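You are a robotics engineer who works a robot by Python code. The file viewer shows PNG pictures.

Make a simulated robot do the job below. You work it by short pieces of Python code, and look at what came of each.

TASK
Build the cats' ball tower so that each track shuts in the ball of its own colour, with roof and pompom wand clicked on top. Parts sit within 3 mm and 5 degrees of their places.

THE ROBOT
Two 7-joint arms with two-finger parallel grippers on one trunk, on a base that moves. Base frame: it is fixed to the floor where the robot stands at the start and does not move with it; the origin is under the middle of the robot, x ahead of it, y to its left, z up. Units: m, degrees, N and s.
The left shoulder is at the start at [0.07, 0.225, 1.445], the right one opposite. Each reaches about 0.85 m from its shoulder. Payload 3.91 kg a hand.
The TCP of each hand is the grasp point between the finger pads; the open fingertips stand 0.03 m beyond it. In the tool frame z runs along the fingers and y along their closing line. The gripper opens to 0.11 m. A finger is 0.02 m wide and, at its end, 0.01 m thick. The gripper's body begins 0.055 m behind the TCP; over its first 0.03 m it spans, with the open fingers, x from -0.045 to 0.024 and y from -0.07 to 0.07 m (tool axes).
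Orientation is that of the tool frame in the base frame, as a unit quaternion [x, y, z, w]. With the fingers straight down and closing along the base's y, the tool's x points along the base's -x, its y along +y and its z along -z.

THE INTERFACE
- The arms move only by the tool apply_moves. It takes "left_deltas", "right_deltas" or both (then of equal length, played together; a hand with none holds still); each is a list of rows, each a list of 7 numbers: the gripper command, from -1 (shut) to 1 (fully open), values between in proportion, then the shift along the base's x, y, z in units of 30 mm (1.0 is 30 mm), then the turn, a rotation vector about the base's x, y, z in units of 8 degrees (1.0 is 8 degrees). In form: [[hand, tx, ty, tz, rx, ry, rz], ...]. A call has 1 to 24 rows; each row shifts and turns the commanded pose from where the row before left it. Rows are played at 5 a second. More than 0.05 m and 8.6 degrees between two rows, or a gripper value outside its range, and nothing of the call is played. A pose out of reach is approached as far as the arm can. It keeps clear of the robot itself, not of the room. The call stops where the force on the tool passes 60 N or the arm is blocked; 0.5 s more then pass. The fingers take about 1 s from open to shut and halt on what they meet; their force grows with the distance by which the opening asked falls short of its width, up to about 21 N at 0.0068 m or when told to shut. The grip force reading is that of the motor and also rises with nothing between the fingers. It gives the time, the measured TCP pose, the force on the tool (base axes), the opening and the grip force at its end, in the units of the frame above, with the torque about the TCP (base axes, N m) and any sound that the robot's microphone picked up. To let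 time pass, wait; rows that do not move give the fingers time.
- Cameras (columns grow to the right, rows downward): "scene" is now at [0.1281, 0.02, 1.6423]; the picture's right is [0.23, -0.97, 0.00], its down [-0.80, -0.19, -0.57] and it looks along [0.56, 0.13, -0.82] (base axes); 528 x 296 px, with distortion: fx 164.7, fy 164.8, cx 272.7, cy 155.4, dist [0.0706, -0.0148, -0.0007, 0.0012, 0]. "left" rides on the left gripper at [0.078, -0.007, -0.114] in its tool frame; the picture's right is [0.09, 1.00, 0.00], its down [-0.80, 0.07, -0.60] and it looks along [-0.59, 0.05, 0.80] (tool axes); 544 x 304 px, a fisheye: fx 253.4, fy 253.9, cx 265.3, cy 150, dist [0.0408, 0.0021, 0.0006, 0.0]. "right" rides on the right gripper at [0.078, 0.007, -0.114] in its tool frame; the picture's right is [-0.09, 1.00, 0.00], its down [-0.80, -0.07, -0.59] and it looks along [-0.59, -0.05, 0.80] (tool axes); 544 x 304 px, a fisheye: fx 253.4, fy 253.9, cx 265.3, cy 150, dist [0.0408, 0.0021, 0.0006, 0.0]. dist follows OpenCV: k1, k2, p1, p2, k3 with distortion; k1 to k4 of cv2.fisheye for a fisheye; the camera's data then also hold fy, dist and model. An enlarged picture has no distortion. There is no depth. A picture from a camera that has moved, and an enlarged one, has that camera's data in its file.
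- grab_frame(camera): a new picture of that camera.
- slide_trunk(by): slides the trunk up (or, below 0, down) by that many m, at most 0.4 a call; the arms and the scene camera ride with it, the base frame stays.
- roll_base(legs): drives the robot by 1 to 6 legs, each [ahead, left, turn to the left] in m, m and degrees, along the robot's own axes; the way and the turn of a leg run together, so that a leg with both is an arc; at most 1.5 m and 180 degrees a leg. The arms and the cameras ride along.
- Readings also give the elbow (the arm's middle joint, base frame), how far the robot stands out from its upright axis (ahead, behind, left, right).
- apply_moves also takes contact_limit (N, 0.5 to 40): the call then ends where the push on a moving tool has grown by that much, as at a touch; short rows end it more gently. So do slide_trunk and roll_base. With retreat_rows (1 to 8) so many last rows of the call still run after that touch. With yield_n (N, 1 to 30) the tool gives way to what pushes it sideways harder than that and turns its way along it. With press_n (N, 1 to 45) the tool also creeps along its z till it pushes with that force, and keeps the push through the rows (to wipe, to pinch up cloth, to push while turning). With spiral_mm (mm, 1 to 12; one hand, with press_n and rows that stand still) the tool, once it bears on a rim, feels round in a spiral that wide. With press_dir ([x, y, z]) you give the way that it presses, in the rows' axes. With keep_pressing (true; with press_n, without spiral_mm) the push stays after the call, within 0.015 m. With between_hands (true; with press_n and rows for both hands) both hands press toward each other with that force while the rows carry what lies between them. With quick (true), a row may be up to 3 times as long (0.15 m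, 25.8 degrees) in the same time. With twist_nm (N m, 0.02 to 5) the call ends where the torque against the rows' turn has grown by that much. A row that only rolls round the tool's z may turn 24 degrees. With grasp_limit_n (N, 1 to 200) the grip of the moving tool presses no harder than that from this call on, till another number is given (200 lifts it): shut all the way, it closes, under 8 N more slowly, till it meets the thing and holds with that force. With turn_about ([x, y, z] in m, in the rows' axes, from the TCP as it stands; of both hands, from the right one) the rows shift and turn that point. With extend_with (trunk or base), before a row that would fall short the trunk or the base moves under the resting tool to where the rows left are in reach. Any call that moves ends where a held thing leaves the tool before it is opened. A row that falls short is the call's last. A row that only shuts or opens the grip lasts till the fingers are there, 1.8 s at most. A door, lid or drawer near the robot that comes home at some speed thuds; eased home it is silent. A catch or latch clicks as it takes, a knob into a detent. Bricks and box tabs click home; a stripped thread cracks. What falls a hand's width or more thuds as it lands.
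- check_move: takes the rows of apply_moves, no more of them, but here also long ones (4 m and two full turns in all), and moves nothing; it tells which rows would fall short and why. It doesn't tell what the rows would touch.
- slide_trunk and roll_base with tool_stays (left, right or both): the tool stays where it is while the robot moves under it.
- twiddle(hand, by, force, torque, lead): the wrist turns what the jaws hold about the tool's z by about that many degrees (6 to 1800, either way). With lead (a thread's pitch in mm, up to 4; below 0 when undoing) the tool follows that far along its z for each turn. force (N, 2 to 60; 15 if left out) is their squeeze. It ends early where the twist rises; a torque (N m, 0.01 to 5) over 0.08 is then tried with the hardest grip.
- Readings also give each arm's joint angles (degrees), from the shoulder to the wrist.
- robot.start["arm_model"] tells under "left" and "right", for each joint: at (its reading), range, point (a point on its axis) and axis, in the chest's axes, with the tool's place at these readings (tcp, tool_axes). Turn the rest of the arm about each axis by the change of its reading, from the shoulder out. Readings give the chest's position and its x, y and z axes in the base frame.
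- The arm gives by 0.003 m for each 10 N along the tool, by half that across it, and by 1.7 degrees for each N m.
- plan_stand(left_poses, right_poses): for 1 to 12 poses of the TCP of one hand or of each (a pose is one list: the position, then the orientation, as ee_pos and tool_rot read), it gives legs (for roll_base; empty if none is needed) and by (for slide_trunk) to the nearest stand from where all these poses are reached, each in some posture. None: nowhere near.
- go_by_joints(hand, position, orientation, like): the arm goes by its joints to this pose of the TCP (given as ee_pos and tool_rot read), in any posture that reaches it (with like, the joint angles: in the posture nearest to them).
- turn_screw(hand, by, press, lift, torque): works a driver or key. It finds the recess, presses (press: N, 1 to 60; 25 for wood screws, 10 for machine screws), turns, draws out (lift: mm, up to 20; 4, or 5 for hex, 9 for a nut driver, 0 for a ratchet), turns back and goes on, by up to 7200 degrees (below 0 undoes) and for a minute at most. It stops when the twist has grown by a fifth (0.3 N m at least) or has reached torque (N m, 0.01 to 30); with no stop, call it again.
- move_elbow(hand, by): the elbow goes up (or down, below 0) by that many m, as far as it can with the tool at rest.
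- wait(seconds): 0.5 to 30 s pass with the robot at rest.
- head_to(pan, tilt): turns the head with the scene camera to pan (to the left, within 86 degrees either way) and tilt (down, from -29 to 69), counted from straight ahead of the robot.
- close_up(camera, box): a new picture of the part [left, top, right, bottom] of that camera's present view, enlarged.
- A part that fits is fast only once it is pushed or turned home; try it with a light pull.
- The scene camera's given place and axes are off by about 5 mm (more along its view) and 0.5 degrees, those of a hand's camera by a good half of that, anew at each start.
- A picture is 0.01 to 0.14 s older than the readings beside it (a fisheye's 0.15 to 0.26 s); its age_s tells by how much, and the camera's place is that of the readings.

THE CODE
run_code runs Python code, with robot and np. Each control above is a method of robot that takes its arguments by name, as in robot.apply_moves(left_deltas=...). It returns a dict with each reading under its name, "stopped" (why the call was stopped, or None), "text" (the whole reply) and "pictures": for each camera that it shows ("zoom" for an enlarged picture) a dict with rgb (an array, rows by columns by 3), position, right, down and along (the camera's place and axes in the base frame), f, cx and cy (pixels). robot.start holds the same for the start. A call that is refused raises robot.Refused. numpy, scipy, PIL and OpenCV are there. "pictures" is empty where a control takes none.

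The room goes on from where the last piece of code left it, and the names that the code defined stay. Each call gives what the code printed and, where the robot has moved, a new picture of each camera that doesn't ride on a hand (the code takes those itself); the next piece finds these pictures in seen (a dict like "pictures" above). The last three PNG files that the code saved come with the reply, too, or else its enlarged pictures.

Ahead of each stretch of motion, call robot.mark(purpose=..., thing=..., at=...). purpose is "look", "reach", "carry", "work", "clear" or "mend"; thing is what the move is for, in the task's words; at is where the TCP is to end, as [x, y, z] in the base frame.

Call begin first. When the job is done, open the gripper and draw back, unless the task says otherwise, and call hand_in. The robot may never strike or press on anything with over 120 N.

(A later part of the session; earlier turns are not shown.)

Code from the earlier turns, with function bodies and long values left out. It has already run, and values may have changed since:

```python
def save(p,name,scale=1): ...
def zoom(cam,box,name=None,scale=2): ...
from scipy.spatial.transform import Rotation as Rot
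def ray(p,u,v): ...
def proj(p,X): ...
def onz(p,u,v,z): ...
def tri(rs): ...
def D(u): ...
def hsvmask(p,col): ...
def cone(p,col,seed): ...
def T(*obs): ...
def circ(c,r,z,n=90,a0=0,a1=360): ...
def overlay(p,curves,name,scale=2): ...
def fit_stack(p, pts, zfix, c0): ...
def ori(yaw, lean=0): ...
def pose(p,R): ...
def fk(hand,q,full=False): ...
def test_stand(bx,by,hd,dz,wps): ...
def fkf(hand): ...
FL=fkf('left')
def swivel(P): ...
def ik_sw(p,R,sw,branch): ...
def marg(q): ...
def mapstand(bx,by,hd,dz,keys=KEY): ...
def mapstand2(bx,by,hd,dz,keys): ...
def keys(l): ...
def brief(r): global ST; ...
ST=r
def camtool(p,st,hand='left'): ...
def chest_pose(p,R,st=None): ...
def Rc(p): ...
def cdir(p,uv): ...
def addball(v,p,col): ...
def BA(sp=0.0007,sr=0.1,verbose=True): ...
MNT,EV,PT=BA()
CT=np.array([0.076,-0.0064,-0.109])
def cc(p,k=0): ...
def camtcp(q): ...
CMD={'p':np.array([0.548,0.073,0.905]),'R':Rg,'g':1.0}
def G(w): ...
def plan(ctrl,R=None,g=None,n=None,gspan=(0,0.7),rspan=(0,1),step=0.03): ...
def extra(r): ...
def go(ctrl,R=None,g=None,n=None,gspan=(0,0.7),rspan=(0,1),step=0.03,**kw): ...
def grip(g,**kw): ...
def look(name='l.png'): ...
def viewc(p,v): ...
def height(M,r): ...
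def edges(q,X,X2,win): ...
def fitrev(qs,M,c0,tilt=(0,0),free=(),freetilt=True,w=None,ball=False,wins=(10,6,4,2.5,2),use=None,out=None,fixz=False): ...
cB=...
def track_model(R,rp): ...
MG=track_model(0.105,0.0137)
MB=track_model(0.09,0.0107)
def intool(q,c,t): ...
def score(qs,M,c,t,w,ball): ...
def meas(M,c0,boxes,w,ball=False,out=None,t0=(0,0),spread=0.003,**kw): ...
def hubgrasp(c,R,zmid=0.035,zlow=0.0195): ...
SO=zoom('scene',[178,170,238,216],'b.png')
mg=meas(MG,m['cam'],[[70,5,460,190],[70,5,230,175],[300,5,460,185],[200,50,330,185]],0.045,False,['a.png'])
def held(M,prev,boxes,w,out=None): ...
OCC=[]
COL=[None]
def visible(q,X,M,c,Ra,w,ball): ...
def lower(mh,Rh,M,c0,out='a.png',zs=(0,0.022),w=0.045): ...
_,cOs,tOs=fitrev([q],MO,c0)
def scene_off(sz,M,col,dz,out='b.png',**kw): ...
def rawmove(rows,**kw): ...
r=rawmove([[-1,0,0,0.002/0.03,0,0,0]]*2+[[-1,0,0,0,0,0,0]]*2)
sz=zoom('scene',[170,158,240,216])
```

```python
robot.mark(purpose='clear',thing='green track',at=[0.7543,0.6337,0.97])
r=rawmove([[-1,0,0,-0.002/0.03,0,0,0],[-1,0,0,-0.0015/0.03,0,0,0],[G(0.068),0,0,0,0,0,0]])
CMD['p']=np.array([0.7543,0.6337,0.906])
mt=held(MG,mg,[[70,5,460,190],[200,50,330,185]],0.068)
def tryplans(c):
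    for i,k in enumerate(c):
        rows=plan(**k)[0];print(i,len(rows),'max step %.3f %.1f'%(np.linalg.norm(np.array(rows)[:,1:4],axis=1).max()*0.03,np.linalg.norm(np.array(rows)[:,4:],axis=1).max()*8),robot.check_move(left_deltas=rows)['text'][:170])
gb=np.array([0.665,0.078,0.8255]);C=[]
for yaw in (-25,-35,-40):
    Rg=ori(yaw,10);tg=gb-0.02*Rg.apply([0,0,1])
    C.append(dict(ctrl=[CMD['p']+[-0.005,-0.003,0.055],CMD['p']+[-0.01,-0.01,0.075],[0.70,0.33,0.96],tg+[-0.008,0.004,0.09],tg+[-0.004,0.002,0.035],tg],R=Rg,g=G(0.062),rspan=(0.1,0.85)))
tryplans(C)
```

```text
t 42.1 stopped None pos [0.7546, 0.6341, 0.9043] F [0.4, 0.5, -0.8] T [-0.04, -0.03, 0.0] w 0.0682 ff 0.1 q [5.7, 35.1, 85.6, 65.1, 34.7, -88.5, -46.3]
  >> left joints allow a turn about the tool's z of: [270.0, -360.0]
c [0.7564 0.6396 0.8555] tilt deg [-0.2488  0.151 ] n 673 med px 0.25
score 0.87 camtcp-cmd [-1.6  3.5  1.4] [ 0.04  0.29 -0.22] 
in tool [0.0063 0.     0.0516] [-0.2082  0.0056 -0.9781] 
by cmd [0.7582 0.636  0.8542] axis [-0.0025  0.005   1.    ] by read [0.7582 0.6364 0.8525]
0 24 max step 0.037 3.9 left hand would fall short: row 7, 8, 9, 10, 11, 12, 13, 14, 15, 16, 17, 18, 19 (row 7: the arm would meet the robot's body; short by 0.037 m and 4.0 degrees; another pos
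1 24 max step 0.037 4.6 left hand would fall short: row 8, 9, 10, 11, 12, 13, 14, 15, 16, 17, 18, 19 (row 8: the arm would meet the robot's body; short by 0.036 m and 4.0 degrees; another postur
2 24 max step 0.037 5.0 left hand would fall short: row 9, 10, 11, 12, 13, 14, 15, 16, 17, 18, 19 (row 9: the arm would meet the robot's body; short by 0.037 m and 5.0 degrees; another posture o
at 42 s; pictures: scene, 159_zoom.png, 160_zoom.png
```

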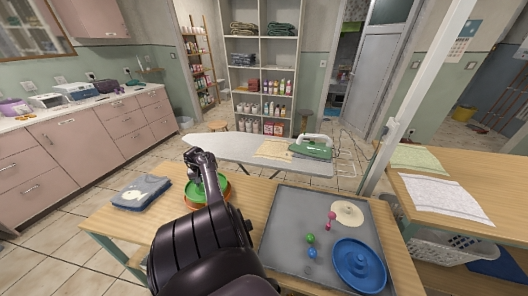

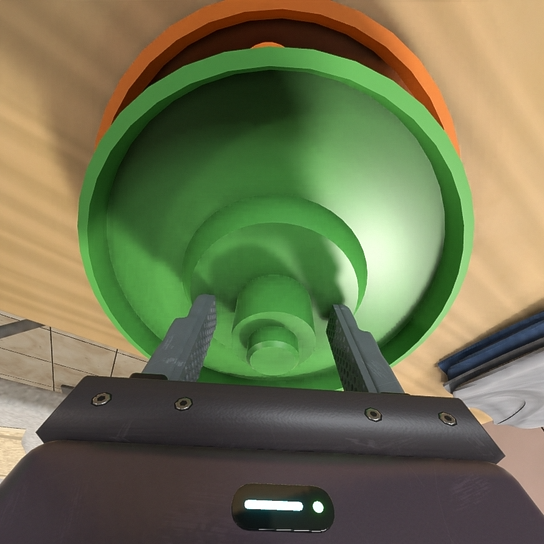

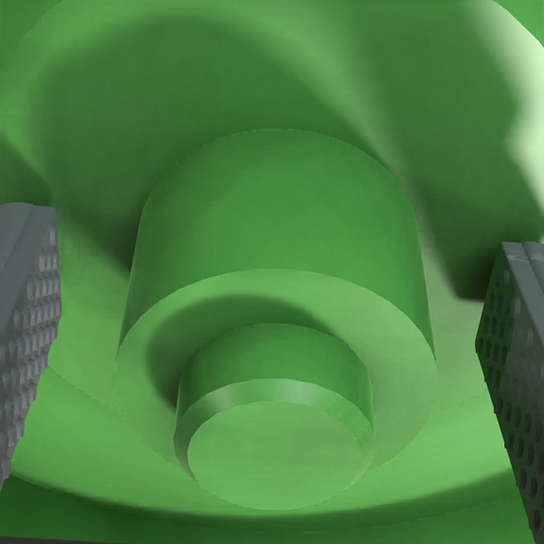

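```python
TC=np.array([0.7582,0.636,0.8065])
h=np.array([np.cos(np.radians(30)),np.sin(np.radians(30)),0]);C=[];lab=[]
for lean in (10,20):
  for yaw in (-25,-35):
    for mid in ([0.72,0.33,0.92],[0.80,0.36,0.93]):
      for rs in ((0.05,0.6),(0.05,0.9)):
        Rg=ori(yaw,lean);tg=gb-0.02*Rg.apply([0,0,1]);zt=Rg.apply([0,0,1])
        C.append(dict(ctrl=[CMD['p']-0.015*h+[0,0,0.04],CMD['p']-0.025*h+[0,-0.01,0.055],mid,tg-0.075*zt,tg-0.035*zt,tg],R=Rg,g=G(0.062),rspan=rs));print(len(C)-1,lean,yaw,mid,rs)
tryplans(C)
```

```text
0 10 -25 [0.72, 0.33, 0.92] (0.05, 0.6)
1 10 -25 [0.72, 0.33, 0.92] (0.05, 0.9)
2 10 -25 [0.8, 0.36, 0.93] (0.05, 0.6)
3 10 -25 [0.8, 0.36, 0.93] (0.05, 0.9)
4 10 -35 [0.72, 0.33, 0.92] (0.05, 0.6)
5 10 -35 [0.72, 0.33, 0.92] (0.05, 0.9)
6 10 -35 [0.8, 0.36, 0.93] (0.05, 0.6)
7 10 -35 [0.8, 0.36, 0.93] (0.05, 0.9)
8 20 -25 [0.72, 0.33, 0.92] (0.05, 0.6)
9 20 -25 [0.72, 0.33, 0.92] (0.05, 0.9)
10 20 -25 [0.8, 0.36, 0.93] (0.05, 0.6)
11 20 -25 [0.8, 0.36, 0.93] (0.05, 0.9)
12 20 -35 [0.72, 0.33, 0.92] (0.05, 0.6)
13 20 -35 [0.72, 0.33, 0.92] (0.05, 0.9)
14 20 -35 [0.8, 0.36, 0.93] (0.05, 0.6)
15 20 -35 [0.8, 0.36, 0.93] (0.05, 0.9)
0 24 max step 0.035 5.3 left hand would fall short: row 16, 17, 18, 19 (row 16: the arm would meet the robot's body; short by 0.01 m and 0.0 degrees; another posture of the arm reaches the last 
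1 24 max step 0.035 3.5 left hand would fall short: row 10, 11, 12, 13, 14, 15, 16, 17, 18, 19 (row 10: the arm would meet the robot's body; short by 0.034 m and 3.0 degrees; another posture of 
2 24 max step 0.036 5.3 left hand would fall short: row 16, 17, 18, 19 (row 16: the arm would meet the robot's body; short by 0.012 m and 0.0 degrees; another posture of the arm reaches the last
3 24 max step 0.036 3.5 left hand would fall short: row 11, 12, 13, 14, 15, 16, 17, 18, 19 (row 11: the arm would meet the robot's body; short by 0.036 m and 3.0 degrees; another posture of the 
4 24 max step 0.035 6.3 left hand would fall short: row 18, 19 (row 18: the arm would meet the robot's body; short by 0.021 m and 0.0 degrees; another posture of the arm reaches the last pose; w
5 24 max step 0.035 4.1 left hand would fall short: row 14, 15, 16, 17, 18 (row 14: the arm would meet the robot's body; short by 0.034 m and 4.0 degrees; another posture of the arm reaches the 
6 24 max step 0.036 6.3 left hand would fall short: row 18, 19 (row 18: the arm would meet the robot's body; short by 0.018 m and 0.0 degrees; another posture of the arm reaches the last pose; w
7 24 max step 0.036 4.1 left hand would fall short: row 14, 15, 16, 17, 18, 19 (row 14: the arm would meet the robot's body; short by 0.035 m and 4.0 degrees; another posture of the arm reaches 
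8 24 max step 0.035 5.4 every row is in reach
9 24 max step 0.035 3.5 every row is in reach
10 24 max step 0.036 5.4 every row is in reach
11 24 max step 0.036 3.5 every row is in reach
12 24 max step 0.035 6.4 left hand would fall short: row 21, 22, 23, 24 (row 21: the arm would meet the robot's body; short by 0.006 m and 0.0 degrees; another posture of the arm reaches the last
13 24 max step 0.035 4.1 left hand would fall short: row 21, 22, 23 (row 21: the arm would meet the robot's body; short by 0.012 m and 0.0 degrees; another posture of the arm reaches the last pos
14 24 max step 0.036 6.4 left hand would fall short: row 21, 22, 23 (row 21: the arm would meet the robot's body; short by 0.009 m and 0.0 degrees; another posture of the arm reaches the last pos
15 24 max step 0.036 4.1 left hand would fall short: row 21, 22, 23 (row 21: the arm would meet the robot's body; short by 0.01 m and 0.0 degrees; another posture of the arm reaches the last pose
at 42 s; pictures: scene
```

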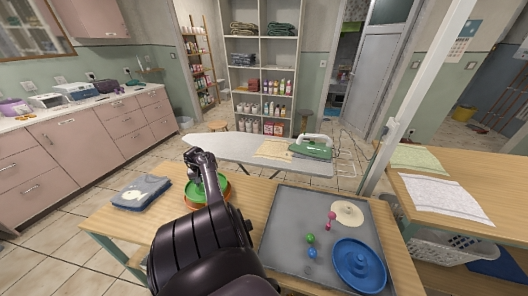

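```python
Rg=ori(-25,20);zt=Rg.apply([0,0,1]);tg=gb-0.02*zt
k=dict(ctrl=[CMD['p']-0.012*h+[0,0,0.045],CMD['p']-0.025*h+[0,-0.008,0.06],[0.72,0.33,0.92],tg-0.075*zt,tg-0.045*zt],R=Rg,g=G(0.062),rspan=(0.08,0.85))
print(plan(**k)[2][:8]-CMD['p'])
robot.mark(purpose='reach',thing='green ball',at=tg.tolist())
go(**k);print(ST['left_elbow'],swivel(FL(ST['left_joint angles'])[2]))
p=look()
def ballmeas(col,X):
    q=cc(zoom('left',[205,50,325,180]));tp,Rt=camtcp(q);d,a=cone(q,col,proj(q,X));ct=Rt.inv().apply(q['position']+d*0.0187/np.sin(a)-tp)
    c=CMD['p']+CMD['R'].apply(ct);print(col,'in tool',ct,'by cmd',c);return c,ct
gbm,_=ballmeas('green',PT['green'])
```

```text
[[-0.0008 -0.0004  0.0033]
 [-0.0031 -0.0019  0.013 ]
 [-0.0073 -0.0048  0.0291]
 [-0.0147 -0.0117  0.0504]
 [-0.0206 -0.0399  0.0537]
 [-0.0233 -0.0738  0.0501]
 [-0.0253 -0.1077  0.0454]
 [-0.027  -0.1415  0.0403]]
t 47.0 stopped None pos [0.6447, 0.0878, 0.8878] F [-0.2, 0.0, -0.4] T [0.02, 0.02, 0.0] w 0.0621 ff 0.0 q [-16.7, -1.8, 9.2, 122.4, 35.0, -84.9, -24.1]
  >> left joints allow a turn about the tool's z of: [240.0, -230.0]
  read-cmd mm [-0.2  0.4  1.2] deg [ 0.01 -0.16  0.16]
[0.2843, 0.2813, 0.993] 178.5615992180096
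green in tool [-0.0007 -0.0013  0.0704] by cmd [0.6667 0.0758 0.8206]
at 47 s; pictures: scene, l.png
```

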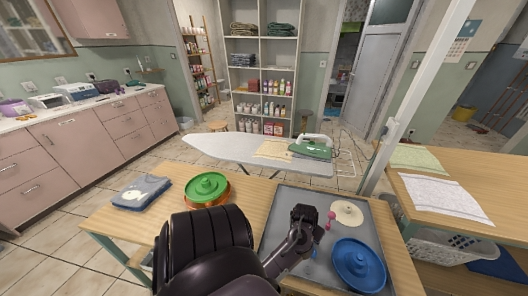

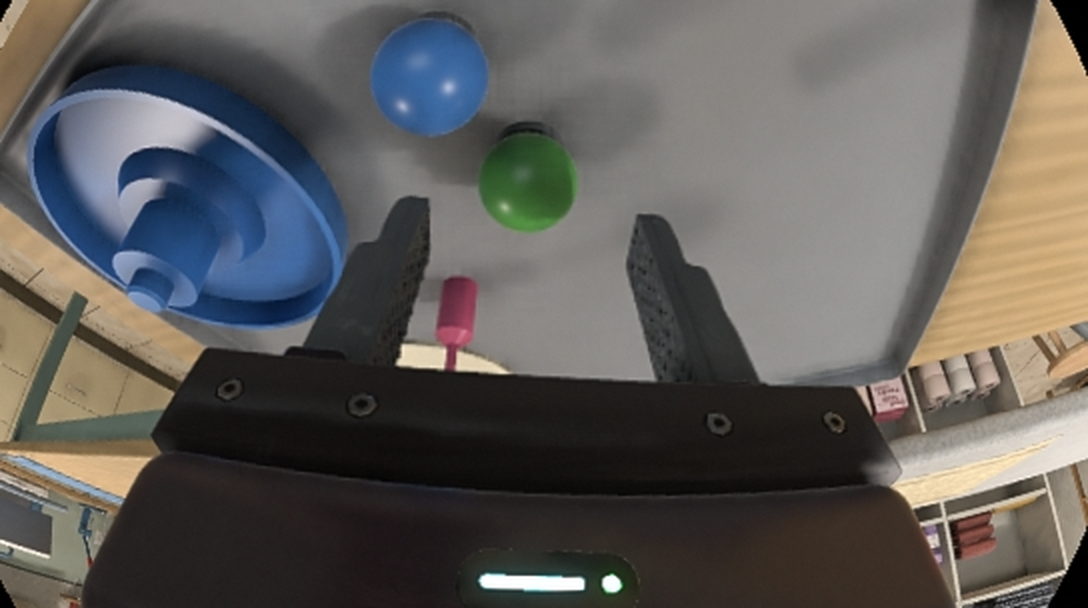

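```python
SG=zoom('scene',[170,158,240,216],'b.png');W7=zoom('left',[200,130,260,188])
def ballray(col,X,z=0.8245):
    q=cc(zoom('left',[205,50,325,180]));tp,Rt=camtcp(q);d,a=cone(q,col,proj(q,X));d=CMD['R'].apply(Rt.inv().apply(d));o=CMD['p']+CMD['R'].apply(CT)
    return o+d*(z-o[2])/d[2]
gbm=ballray('green',PT['green']);print(gbm)
tg=gbm-0.02*zt
robot.mark(purpose='reach',thing='green ball',at=tg.tolist())
go([tg],g=G(0.056),n=5)
grip(-1,grasp_limit_n=10)
assert 0.034<ST['left_width']<0.039
_,bt=ballmeas('green',PT['green'])
Rp=ori(35,22);h=np.array([np.cos(np.radians(35)),np.sin(np.radians(35)),0])
pl=TC-0.076*h+[0,0,0.048+0.0238]-Rp.apply([-0.001,0,0.02]);ab=pl-0.012*h+[0,0,0.05];print(pl)
k=dict(ctrl=[CMD['p']+[0,0,0.06],[0.70,0.32,0.955],ab],R=Rp,rspan=(0.08,1))
print(plan(**k)[2])
robot.mark(purpose='carry',thing='green ball',at=pl.tolist())
go(**k);print(swivel(FL(ST['left_joint angles'])[2]))
p=look()
m=meas(MG,mt['cam'],[[120,40,410,190],[120,50,240,180],[290,50,410,185]],0.037,True,['a.png'])
```

```text
[0.6634 0.0772 0.8245]
t 48.4 stopped None pos [0.6571, 0.0798, 0.8424] F [-0.6, -0.2, -0.4] T [0.04, 0.03, -0.01] w 0.0563 ff 0.1 q [-12.3, -9.8, 14.5, 113.8, 33.1, -77.0, -30.7]
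  >> left joints allow a turn about the tool's z of: [290.0, 0.0]
  read-cmd mm [-0.1 -0.3 -0.9] deg [-0.14  0.1  -0.  ]
t 50.5 stopped None pos [0.6568, 0.0794, 0.8427] F [0.2, 0.8, 0.6] T [0.03, 0.01, -0.01] w 0.0363 ff 10.2 q [-12.5, -9.0, 13.7, 113.7, 33.7, -77.3, -30.2]
  >> left joints allow a turn about the tool's z of: [290.0, 0.0]
green in tool [-0.0045  0.0005  0.0244] by cmd [0.6688 0.0753 0.8219]
[0.689  0.5876 0.8965]
[[0.6572 0.0802 0.8469]
 [0.6575 0.0819 0.8575]
 [0.6588 0.0892 0.8737]
 [0.6618 0.1061 0.8918]
 [0.6667 0.1334 0.9081]
 [0.6721 0.1639 0.9197]
 [0.6778 0.1954 0.9281]
 [0.6827 0.2275 0.9343]
 [0.686  0.2602 0.9389]
 [0.6881 0.293  0.9423]
 [0.6891 0.326  0.9448]
 [0.6895 0.3591 0.9466]
 [0.6891 0.3921 0.9477]
 [0.6883 0.4252 0.9484]
 [0.687  0.4583 0.9486]
 [0.6853 0.4914 0.9484]
 [0.6834 0.5235 0.948 ]
 [0.6817 0.5486 0.9474]
 [0.6803 0.5664 0.9469]
 [0.6795 0.5771 0.9466]
 [0.6792 0.5807 0.9465]]
t 55.2 stopped None pos [0.6814, 0.5814, 0.9466] F [0.3, -0.6, -0.8] T [0.04, 0.0, -0.01] w 0.0363 ff 10.4 q [0.5, 14.3, 84.6, 100.3, 43.1, -93.6, -46.7]
  >> left joints allow a turn about the tool's z of: [220.0, -20.0]
  read-cmd mm [2.2 0.7 0.1] deg [-0.09  0.08  0.09]
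179.24376174237614
c [0.7581 0.6397 0.8548] tilt deg [-0.2995  0.1977] n 672 med px 0.24
score 0.96 camtcp-cmd [1.2 3.4 0.8] [-0.04  0.15  0.06] 
in tool [-0.0542  0.0008  0.1214] [-0.3777  0.0033 -0.9259] 
by cmd [0.7572 0.6363 0.8543] axis [0.0008 0.0046 1.    ] by read [0.7592 0.637  0.8542]
at 55 s; pictures: scene, b.png, l.png, a.png
```

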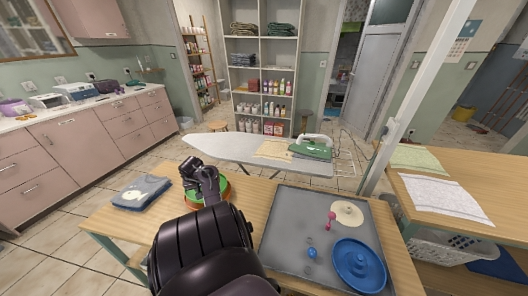

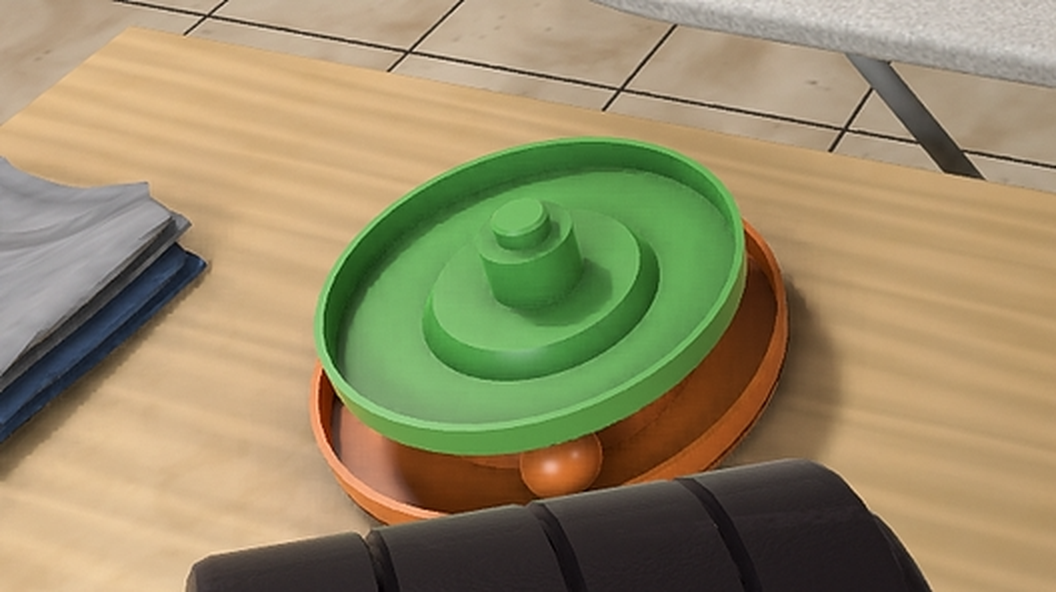

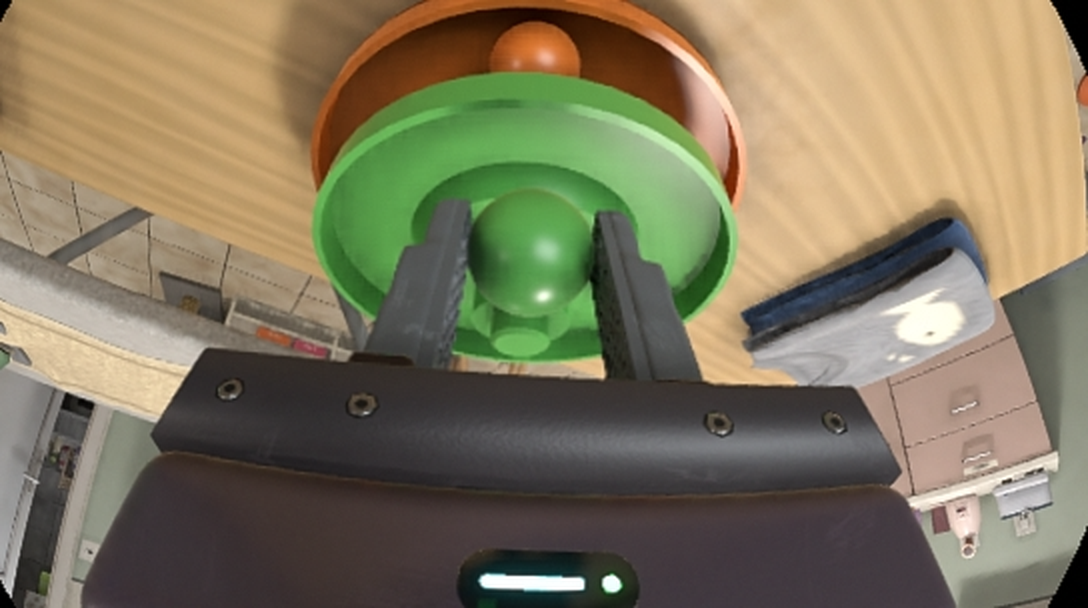

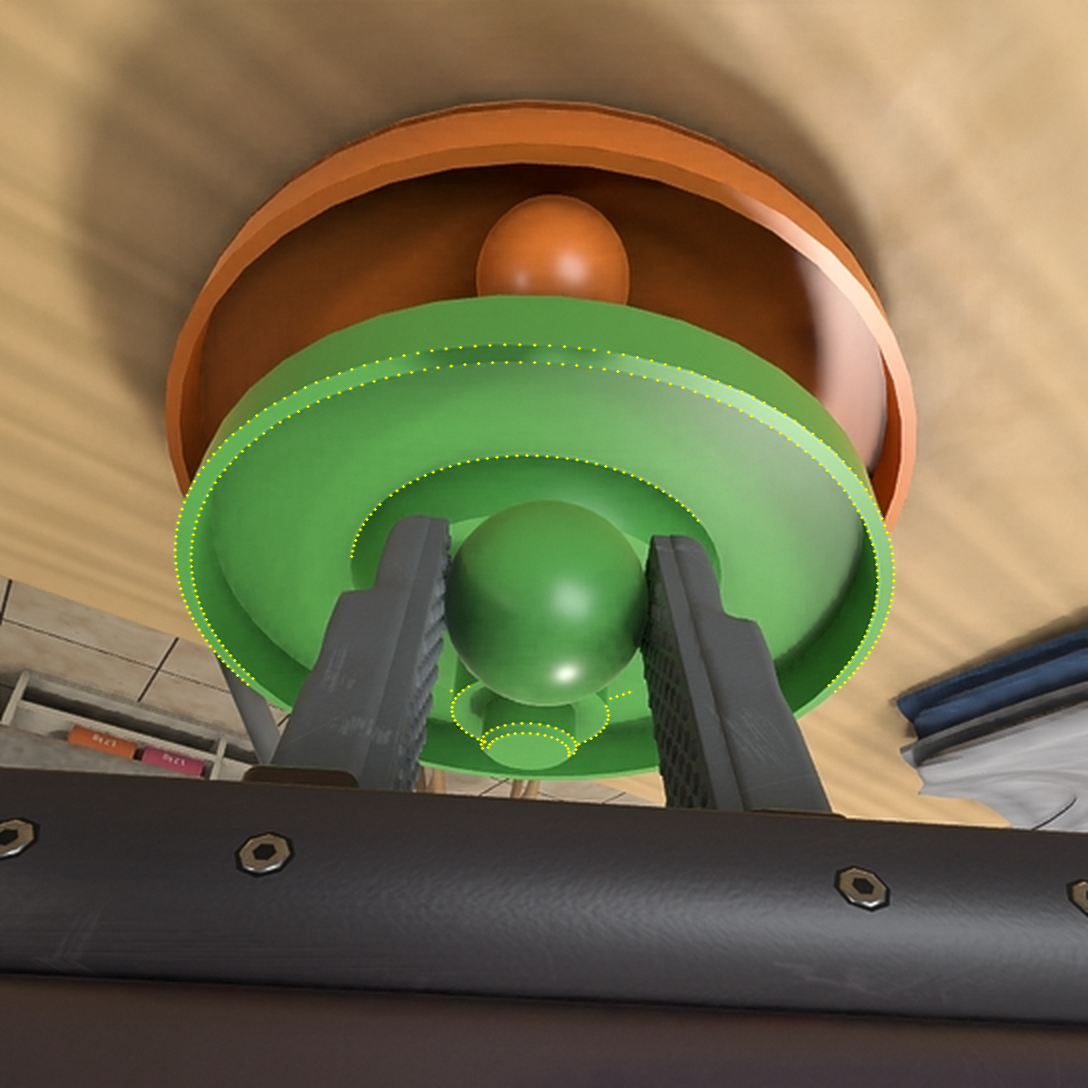

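```python
pl=np.array([0.7577,0.6358,0.8543])-0.075*h+[0,0,0.0242]-Rp.apply([-0.001,0,0.0206])
robot.mark(purpose='carry',thing='green ball',at=pl.tolist())
go([pl+[0,0,0.025],pl],n=6)
robot.mark(purpose='clear',thing='green ball',at=(pl+[0,0,0.05]).tolist())
grip(G(0.048))
p=look()
def boxd(P,lo,hi): return np.linalg.norm(np.maximum(0,np.maximum(np.array(lo)-P,P-np.array(hi))))
def clear(k,obst):
    rows,end,pts=plan(**k);R=CMD['R'];out=[9]*len(obst);p=CMD['p'].copy()
    for r in rows:
        for _ in range(3):
            R=Rot.from_rotvec(np.array(r[4:])*8/3,degrees=True)*R;p=p+np.array(r[1:4])*0.01;w=max((r[0]+1)*0.055,0.02)/2
            for i,(c,rad) in enumerate(obst):
                P=R.inv().apply(np.array(c)-p);P[1]=abs(P[1])
                out[i]=min(out[i],min(boxd(P,[-.01,w,-.06],[.01,w+.017,.03]),boxd(P,[-.045,0,-.12],[.024,.075,-.055]),boxd(P,[.055,0,-.15],[.115,.03,-.095]))-rad)
    return np.round(out,3)
POM=(PT['pom'],0.02)
C=[]
for lean in (15,20):
  for yaw in (-35,-45,-55):
    for mid in ([0.70,0.33,0.92],):
      for rs in ((0.08,0.8),(0.08,1)):
        Rg=ori(yaw,lean);tg=hubgrasp(cB+[0,-0.003,-0.001],Rg)
        C.append(dict(ctrl=[CMD['p']-0.005*h+[0,0,0.05],CMD['p']-0.01*h+[0,-0.02,0.06],mid,[0.64,0.08,0.91],tg+[-0.005,0.005,0.055]],R=Rg,g=G(0.072),gspan=(0.15,0.5),rspan=rs));print(len(C)-1,lean,yaw,mid,rs,clear(C[-1],[POM,(PT['blue'],0.019),(PT['bpeg']-[0,0,0.008],0.013)]))
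tryplans(C)
```

```text
t 56.8 stopped None pos [0.69, 0.5876, 0.8978] F [0.3, 0.3, -0.3] T [0.01, 0.02, 0.0] w 0.0363 ff 10.1 q [8.2, 13.8, 89.5, 92.9, 39.0, -83.6, -50.2]
  >> left joints allow a turn about the tool's z of: [280.0, -340.0]
  read-cmd mm [ 0.8 -0.2  0.6] deg [-0.09  0.08  0.09]
t 57.5 stopped None pos [0.6913, 0.5895, 0.8969] F [0.5, 0.3, 0.5] T [-0.03, 0.02, 0.01] w 0.0475 ff 0.1 q [8.1, 13.9, 89.5, 92.8, 39.0, -83.6, -50.2]
  >> left joints allow a turn about the tool's z of: [280.0, -340.0]
0 15 -35 [0.7, 0.33, 0.92] (0.08, 0.8) [0.051 0.037 0.015]
1 15 -35 [0.7, 0.33, 0.92] (0.08, 1) [0.055 0.041 0.014]
2 15 -45 [0.7, 0.33, 0.92] (0.08, 0.8) [0.044 0.035 0.018]
3 15 -45 [0.7, 0.33, 0.92] (0.08, 1) [0.049 0.038 0.016]
4 15 -55 [0.7, 0.33, 0.92] (0.08, 0.8) [0.039 0.034 0.022]
5 15 -55 [0.7, 0.33, 0.92] (0.08, 1) [0.044 0.036 0.02 ]
6 20 -35 [0.7, 0.33, 0.92] (0.08, 0.8) [0.049 0.038 0.016]
7 20 -35 [0.7, 0.33, 0.92] (0.08, 1) [0.054 0.042 0.015]
8 20 -45 [0.7, 0.33, 0.92] (0.08, 0.8) [0.043 0.036 0.019]
9 20 -45 [0.7, 0.33, 0.92] (0.08, 1) [0.048 0.04  0.018]
10 20 -55 [0.7, 0.33, 0.92] (0.08, 0.8) [0.038 0.035 0.023]
11 20 -55 [0.7, 0.33, 0.92] (0.08, 1) [0.043 0.037 0.021]
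0 24 max step 0.039 5.2 left hand would fall short: row 17, 18, 19 (row 17: the arm would meet the robot's body; short by 0.026 m and 3.0 degrees; another posture of the arm reaches the last pos
1 24 max step 0.039 4.1 every row is in reach
2 24 max step 0.039 5.9 left hand would fall short: row 19, 20, 21, 22, 23, 24 (row 19: the arm would meet the robot's body; short by 0.019 m and 0.0 degrees; another posture of the arm reaches 
3 24 max step 0.039 4.7 every row is in reach
4 24 max step 0.039 6.7 every row is in reach
5 24 max step 0.039 5.2 left hand would fall short: row 19, 20, 21, 22, 23 (row 19: the arm would meet the robot's body; short by 0.007 m and 1.0 degrees; another posture of the arm reaches the 
6 24 max step 0.039 5.2 every row is in reach
7 24 max step 0.039 4.1 every row is in reach
8 24 max step 0.039 5.9 every row is in reach
9 24 max step 0.039 4.6 every row is in reach
10 24 max step 0.039 6.7 every row is in reach
11 24 max step 0.039 5.2 every row is in reach
at 58 s; pictures: scene, l.png
```

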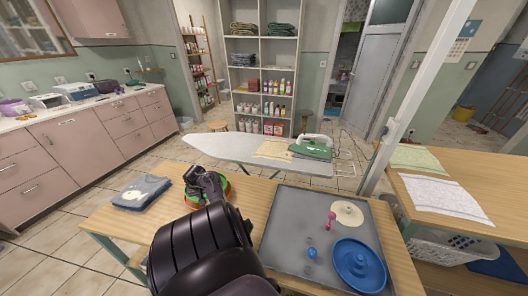

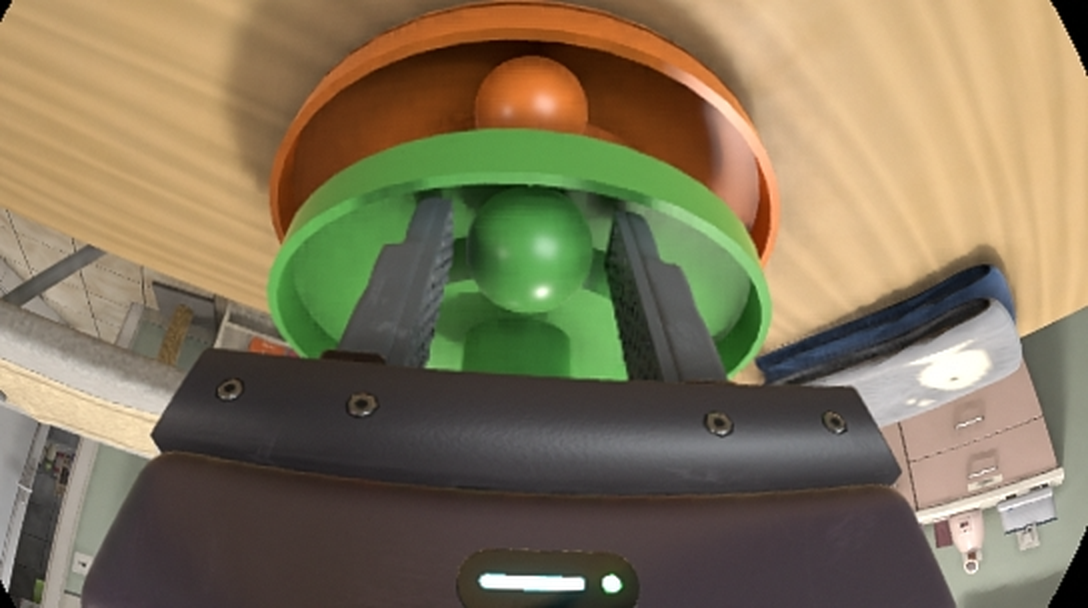

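```python
Rg=ori(-45,20);tg=hubgrasp(cB+[0,-0.003,-0.001],Rg)
gball=(CMD['p']+CMD['R'].apply([-0.001,0,0.0215]),0.019)
k=dict(ctrl=[CMD['p']-0.004*h+[0,0,0.05],CMD['p']-0.01*h+[0,-0.005,0.065],[0.70,0.33,0.92],[0.64,0.08,0.91],tg+[-0.005,0.005,0.055]],R=Rg,g=G(0.072),gspan=(0.12,0.5),rspan=(0.08,1))
print(clear(k,[gball,POM]));print(plan(**k)[2][:6]-CMD['p'])
robot.mark(purpose='reach',thing='blue track',at=tg.tolist())
go(**k);print(swivel(FL(ST['left_joint angles'])[2]))
p=look()
m=meas(MB,cB,[[110,5,420,190],[200,30,330,150]],0.072,False,['a.png'])
SG2=zoom('scene',[170,158,240,216],'b.png')
```

```text
[0.005 0.048]
[[-0.0002 -0.0002  0.0037]
 [-0.001  -0.0008  0.0149]
 [-0.0025 -0.0022  0.0335]
 [-0.006  -0.0076  0.0584]
 [-0.0052 -0.041   0.0578]
 [-0.0027 -0.08    0.0526]]
t 62.8 stopped None pos [0.6226, -0.0897, 0.9102] F [-0.4, 0.2, -0.7] T [0.01, -0.04, -0.01] w 0.0724 ff 0.1 q [3.0, 4.7, -13.7, 107.9, 32.3, -90.5, -17.3]
  >> left joints allow a turn about the tool's z of: [240.0, -230.0]
  read-cmd mm [0.3 0.6 1.3] deg [0.08 0.17 0.24]
173.35715889955813
c [ 0.6314 -0.0984  0.8047] tilt deg [-0.0338  0.1056] n 985 med px 0.24
score 0.90 camtcp-cmd [0.5 0.7 2.4] [0.13 0.2  0.3 ] 
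in tool [ 0.0244 -0.0002  0.1045] [-0.339   0.0008 -0.9408] 
by cmd [ 0.6313 -0.0994  0.8024] axis [-0.0017  0.0029  1.    ] by read [ 0.6313 -0.0987  0.8037]
at 63 s; pictures: scene, l.png, a.png, b.png
```

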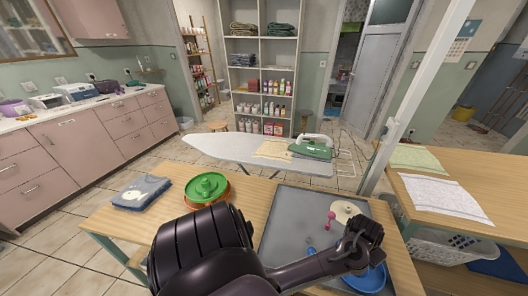

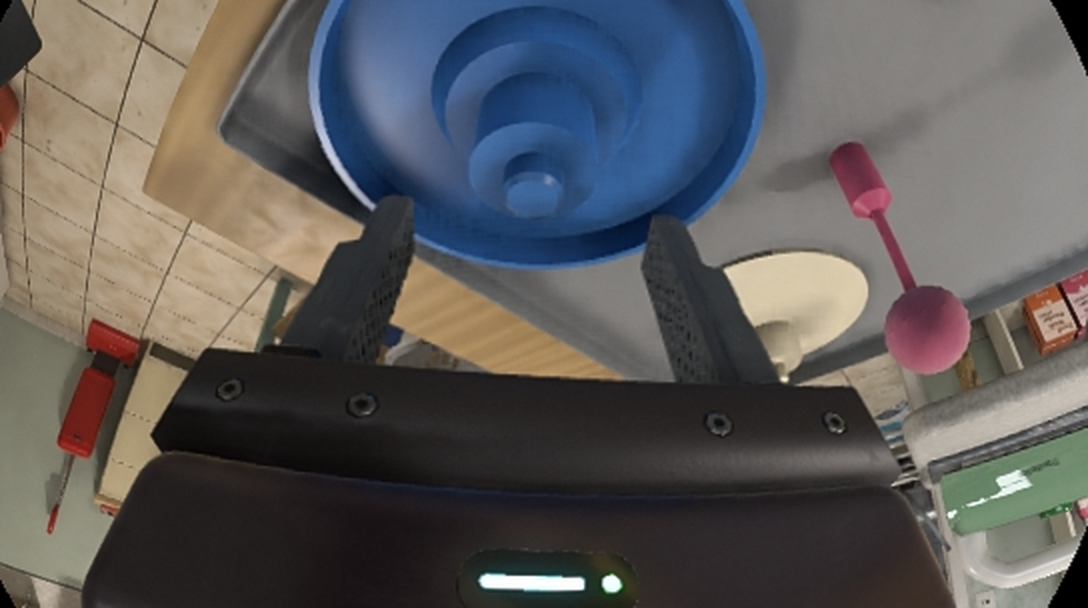

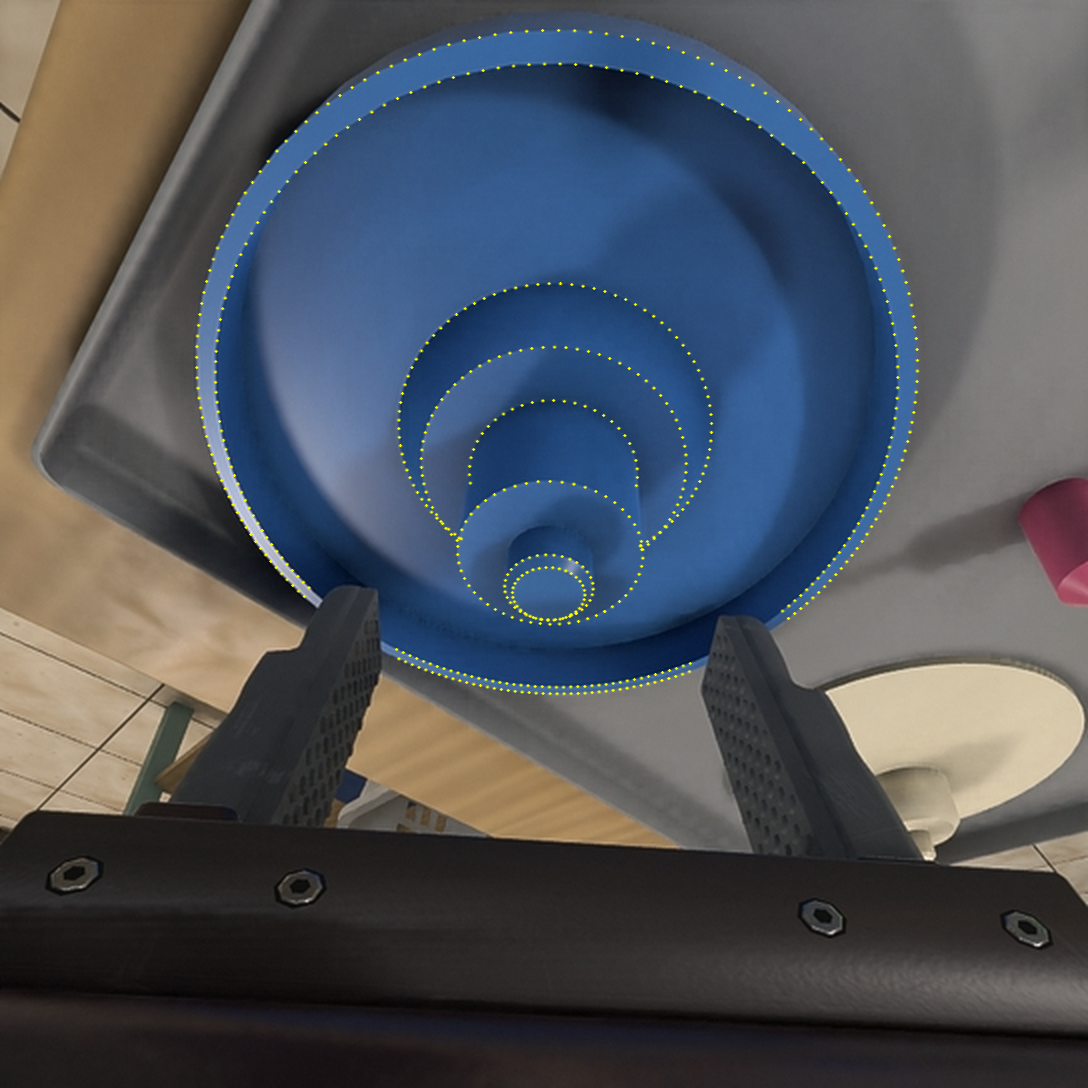

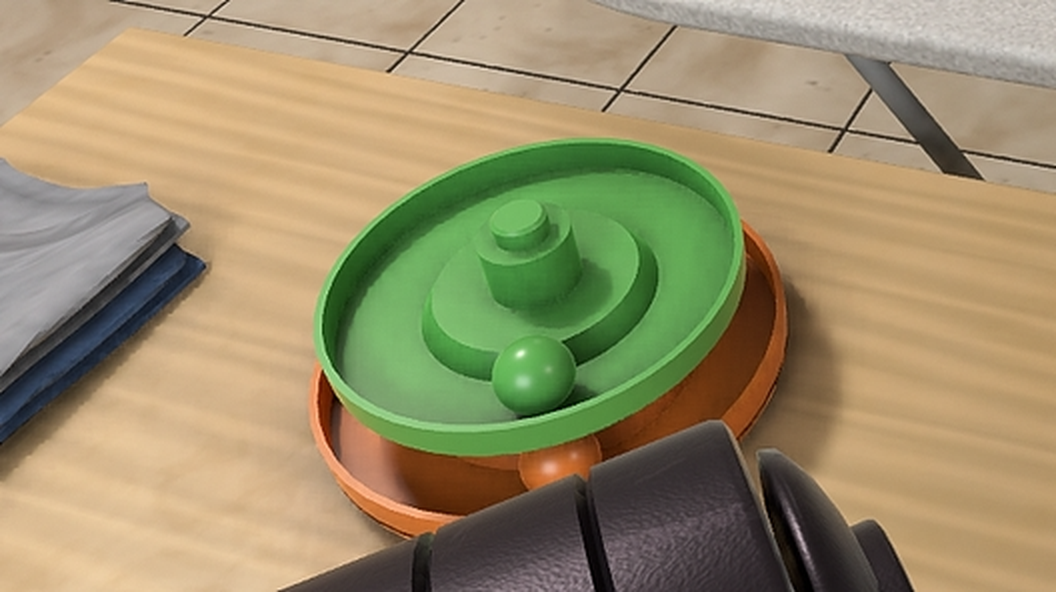

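```python
W8=zoom('left',[395,65,495,192]);RF8=zoom('left',[355,118,440,195])
tg=hubgrasp(m['cmd'],Rg)
robot.mark(purpose='reach',thing='blue track',at=tg.tolist())
go([tg],g=G(0.062),n=6)
grip(-1,grasp_limit_n=200)
mb=meas(MB,m['cam'],[[90,5,440,190],[100,20,230,180],[300,20,440,185],[200,50,330,185]],0.045,False,['a.png'])
def discclear(k,ct,Rd,hd,obst):
    rows,end,pts=plan(**k);R=CMD['R'];out=[9]*len(obst);p=CMD['p'].copy()
    for r in rows:
        for _ in range(3):
            R=Rot.from_rotvec(np.array(r[4:])*8/3,degrees=True)*R;p=p+np.array(r[1:4])*0.01;c=p+R.apply(ct)
            for i,(o,rad,top) in enumerate(obst):
                out[i]=min(out[i],np.hypot(max(0,np.linalg.norm(c[:2]-o[:2])-Rd-rad),max(0,c[2]-top)))
    return np.round(out,3)
C=[]
for yaw in (30,40):
  Rp=ori(yaw,20);fin=TC+[0,0,0.096]-Rp.apply(mb['ct']);ab=fin+[0,0,0.027]
  for ctrl in ([CMD['p']+[0,0,0.07],[0.58,0.02,0.935],[0.68,0.26,0.975],[0.75,0.48,1.0],ab+[0,0,0.022],ab],[CMD['p']+[0,0,0.11],[0.66,-0.02,1.005],[0.80,0.25,1.01],ab+[0,0,0.025],ab]):
    C.append(dict(ctrl=ctrl,R=Rp,rspan=(0.08,0.95)));print(len(C)-1,discclear(C[-1],mb['ct'],0.09,0.022,[(PT['pom'],0.02,0.923),(PT['blue'],0.019,0.845),(TC,0.014,0.9155),(gball[0],0.019,0.897)]))
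tryplans(C)
```

```text
t 64.2 stopped None pos [0.6289, -0.096, 0.8531] F [0.1, -0.6, 0.3] T [-0.03, -0.03, -0.03] w 0.0635 ff 0.2 q [1.1, -2.2, -8.2, 99.9, 28.6, -80.5, -21.1]
  >> left joints allow a turn about the tool's z of: [290.0, -50.0]
  read-cmd mm [ 1.8 -0.7 -0.4] deg [ 0.17  0.47 -0.26]
t 65.4 stopped None pos [0.627, -0.0942, 0.8532] F [-1.1, -1.2, 1.5] T [0.15, 0.06, 0.02] w 0.0453 ff 21.1 q [0.9, -1.7, -8.8, 100.2, 29.0, -80.3, -20.8]
  >> left joints allow a turn about the tool's z of: [290.0, -50.0]
c [ 0.6309 -0.0971  0.8046] tilt deg [-0.0688  0.1175] n 995 med px 0.24
score 0.92 camtcp-cmd [-0.1  2.4  2. ] [ 0.22  0.03 -0.17] 
in tool [ 0.0119 -0.0004  0.0498] [-0.3396  0.0046 -0.9405] 
by cmd [ 0.631  -0.0997  0.8026] axis [0.0015 0.0051 1.    ] by read [ 0.6309 -0.0985  0.8023]
0 [0.031 0.032 0.014 0.033]
1 [0.01  0.057 0.014 0.032]
2 [0.031 0.032 0.014 0.032]
3 [0.01  0.057 0.014 0.032]
0 24 max step 0.044 4.6 every row is in reach
1 24 max step 0.047 4.6 every row is in reach
2 24 max step 0.044 5.2 every row is in reach
3 24 max step 0.047 5.2 every row is in reach
at 65 s; pictures: scene, a.png
```

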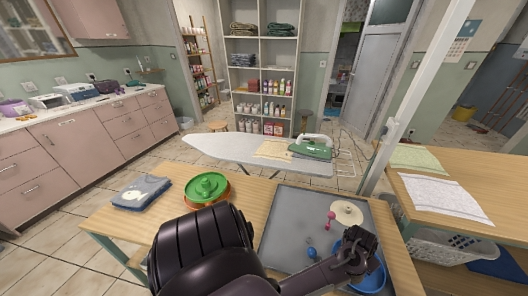

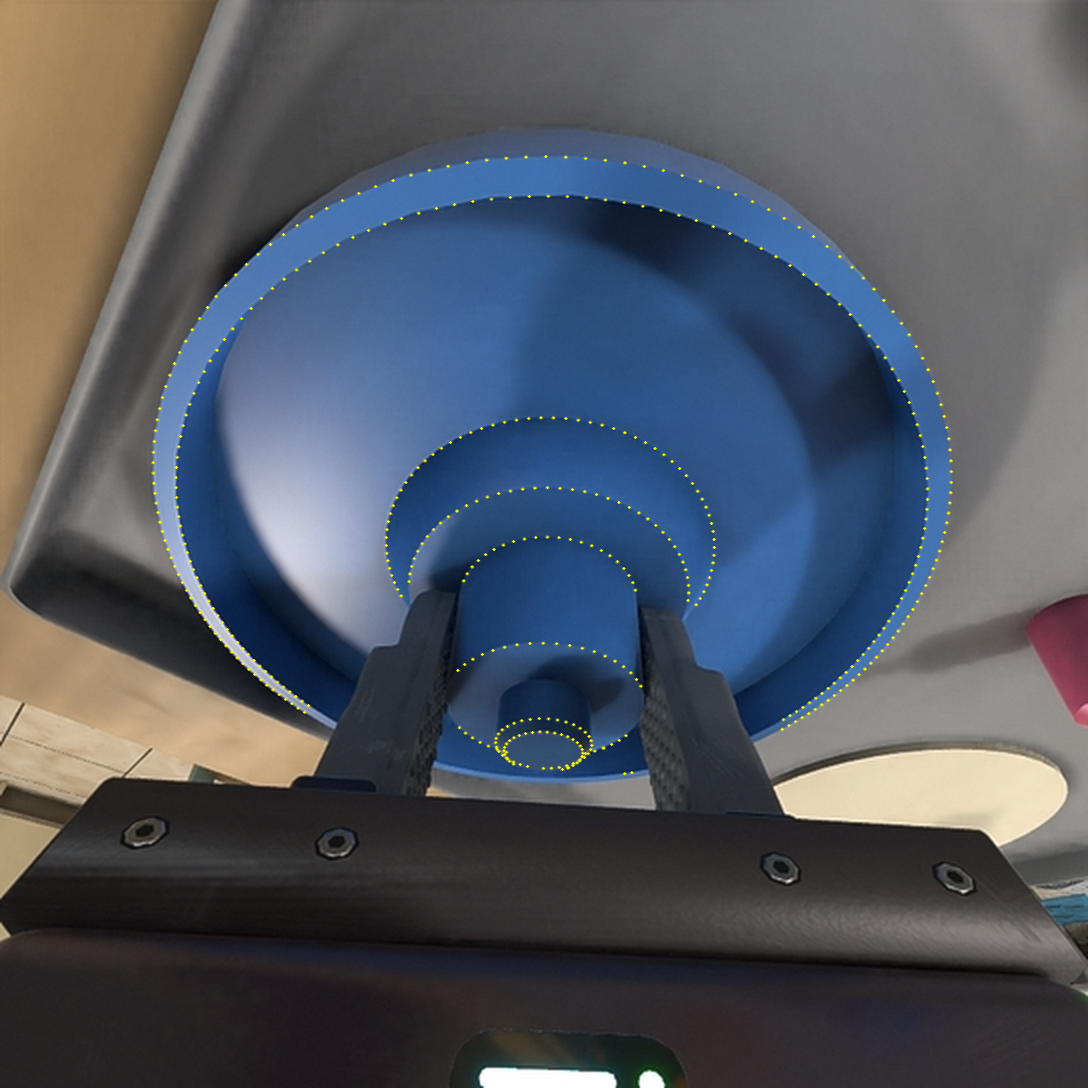

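```python
Rp=ori(30,20);fin=TC+[0,0,0.096]-Rp.apply(mb['ct'])
robot.mark(purpose='carry',thing='blue track',at=fin.tolist())
go(**C[0]);print(swivel(FL(ST['left_joint angles'])[2]))
mb2=held(MB,mb,[[80,0,450,190],[100,20,230,180],[300,20,440,185],[200,50,330,185]],0.045)
d=lower(mb2,0.09,MG,[0.7575,0.6395,0.855])
def scene_off2(M,col,dz,Rh,Ml,coll,dzl,zs=(0,0.022),box=[170,150,240,212]):
    q=cc(zoom('scene',box),2);q0=cc(SO,2)
    for k in ('position','right','down','along'): q[k]=q0[k]
    Ra=Rot.from_rotvec([tOs[0],tOs[1],0])
    try:
        COL[0]=col;_,c,t=fitrev([q],M,cOs+Ra.apply([0,0,dz]),tOs,out=['b.png'],wins=(7,5,3,2,1.5))
        COL[0]=coll;OCC[:]=[(c,Rh,zs)]
        _,c2,_=fitrev([q],Ml,cOs+Ra.apply([0,0,dzl]),tOs,freetilt=False,wins=(4,3,2,1.5))
    finally: COL[0]=None;OCC[:]=[]
    d=Ra.inv().apply(c2-c);print('scene: lower - part mm',np.round(d*1000,2),'tilt',np.degrees(t-tOs));return d
d2=scene_off2(MB,'blue',0.123,0.09,MG,'green',0.048)
```

```text
t 73.0 stopped None pos [0.7539, 0.635, 0.9801] F [-0.2, -0.6, -0.7] T [-0.03, 0.01, -0.01] w 0.0453 ff 21.2 q [45.3, 123.8, -99.1, 80.8, -29.1, 15.1, 138.9]
  >> left joints allow a turn about the tool's z of: [360.0, -80.0]
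  read-cmd mm [ 1.   1.6 -0.3] deg [ 0.04 -0.14  0.01]
38.075547131575426
c [0.7569 0.6382 0.9293] tilt deg [-0.2176 -0.1355] n 1007 med px 0.25
score 0.94 camtcp-cmd [-1.5  2.1 -0.2] [-0.02 -0.19 -0.03] 
in tool [ 0.0119 -0.0003  0.0498] [-0.3444  0.0025 -0.9388] 
by cmd [0.7582 0.6361 0.9295] axis [0.001  0.0034 1.    ] by read [0.7593 0.6377 0.9292]
c [0.7558 0.6384 0.8554] tilt deg [0. 0.] n 143 med px 0.24
score 1.0
hand cam: lower - held mm [ -1.1   0.2 -73.9]
c [0.7575 0.6374 0.9285] tilt deg [ 0.3313 -0.1661] n 365 med px 0.02
c [0.7558 0.6374 0.8548] tilt deg [0.0976 0.0207] n 137 med px 0.01
scene: lower - part mm [ -1.71  -0.17 -73.71] tilt [ 0.2337 -0.1868]
at 73 s; pictures: scene, a.png, b.png
```

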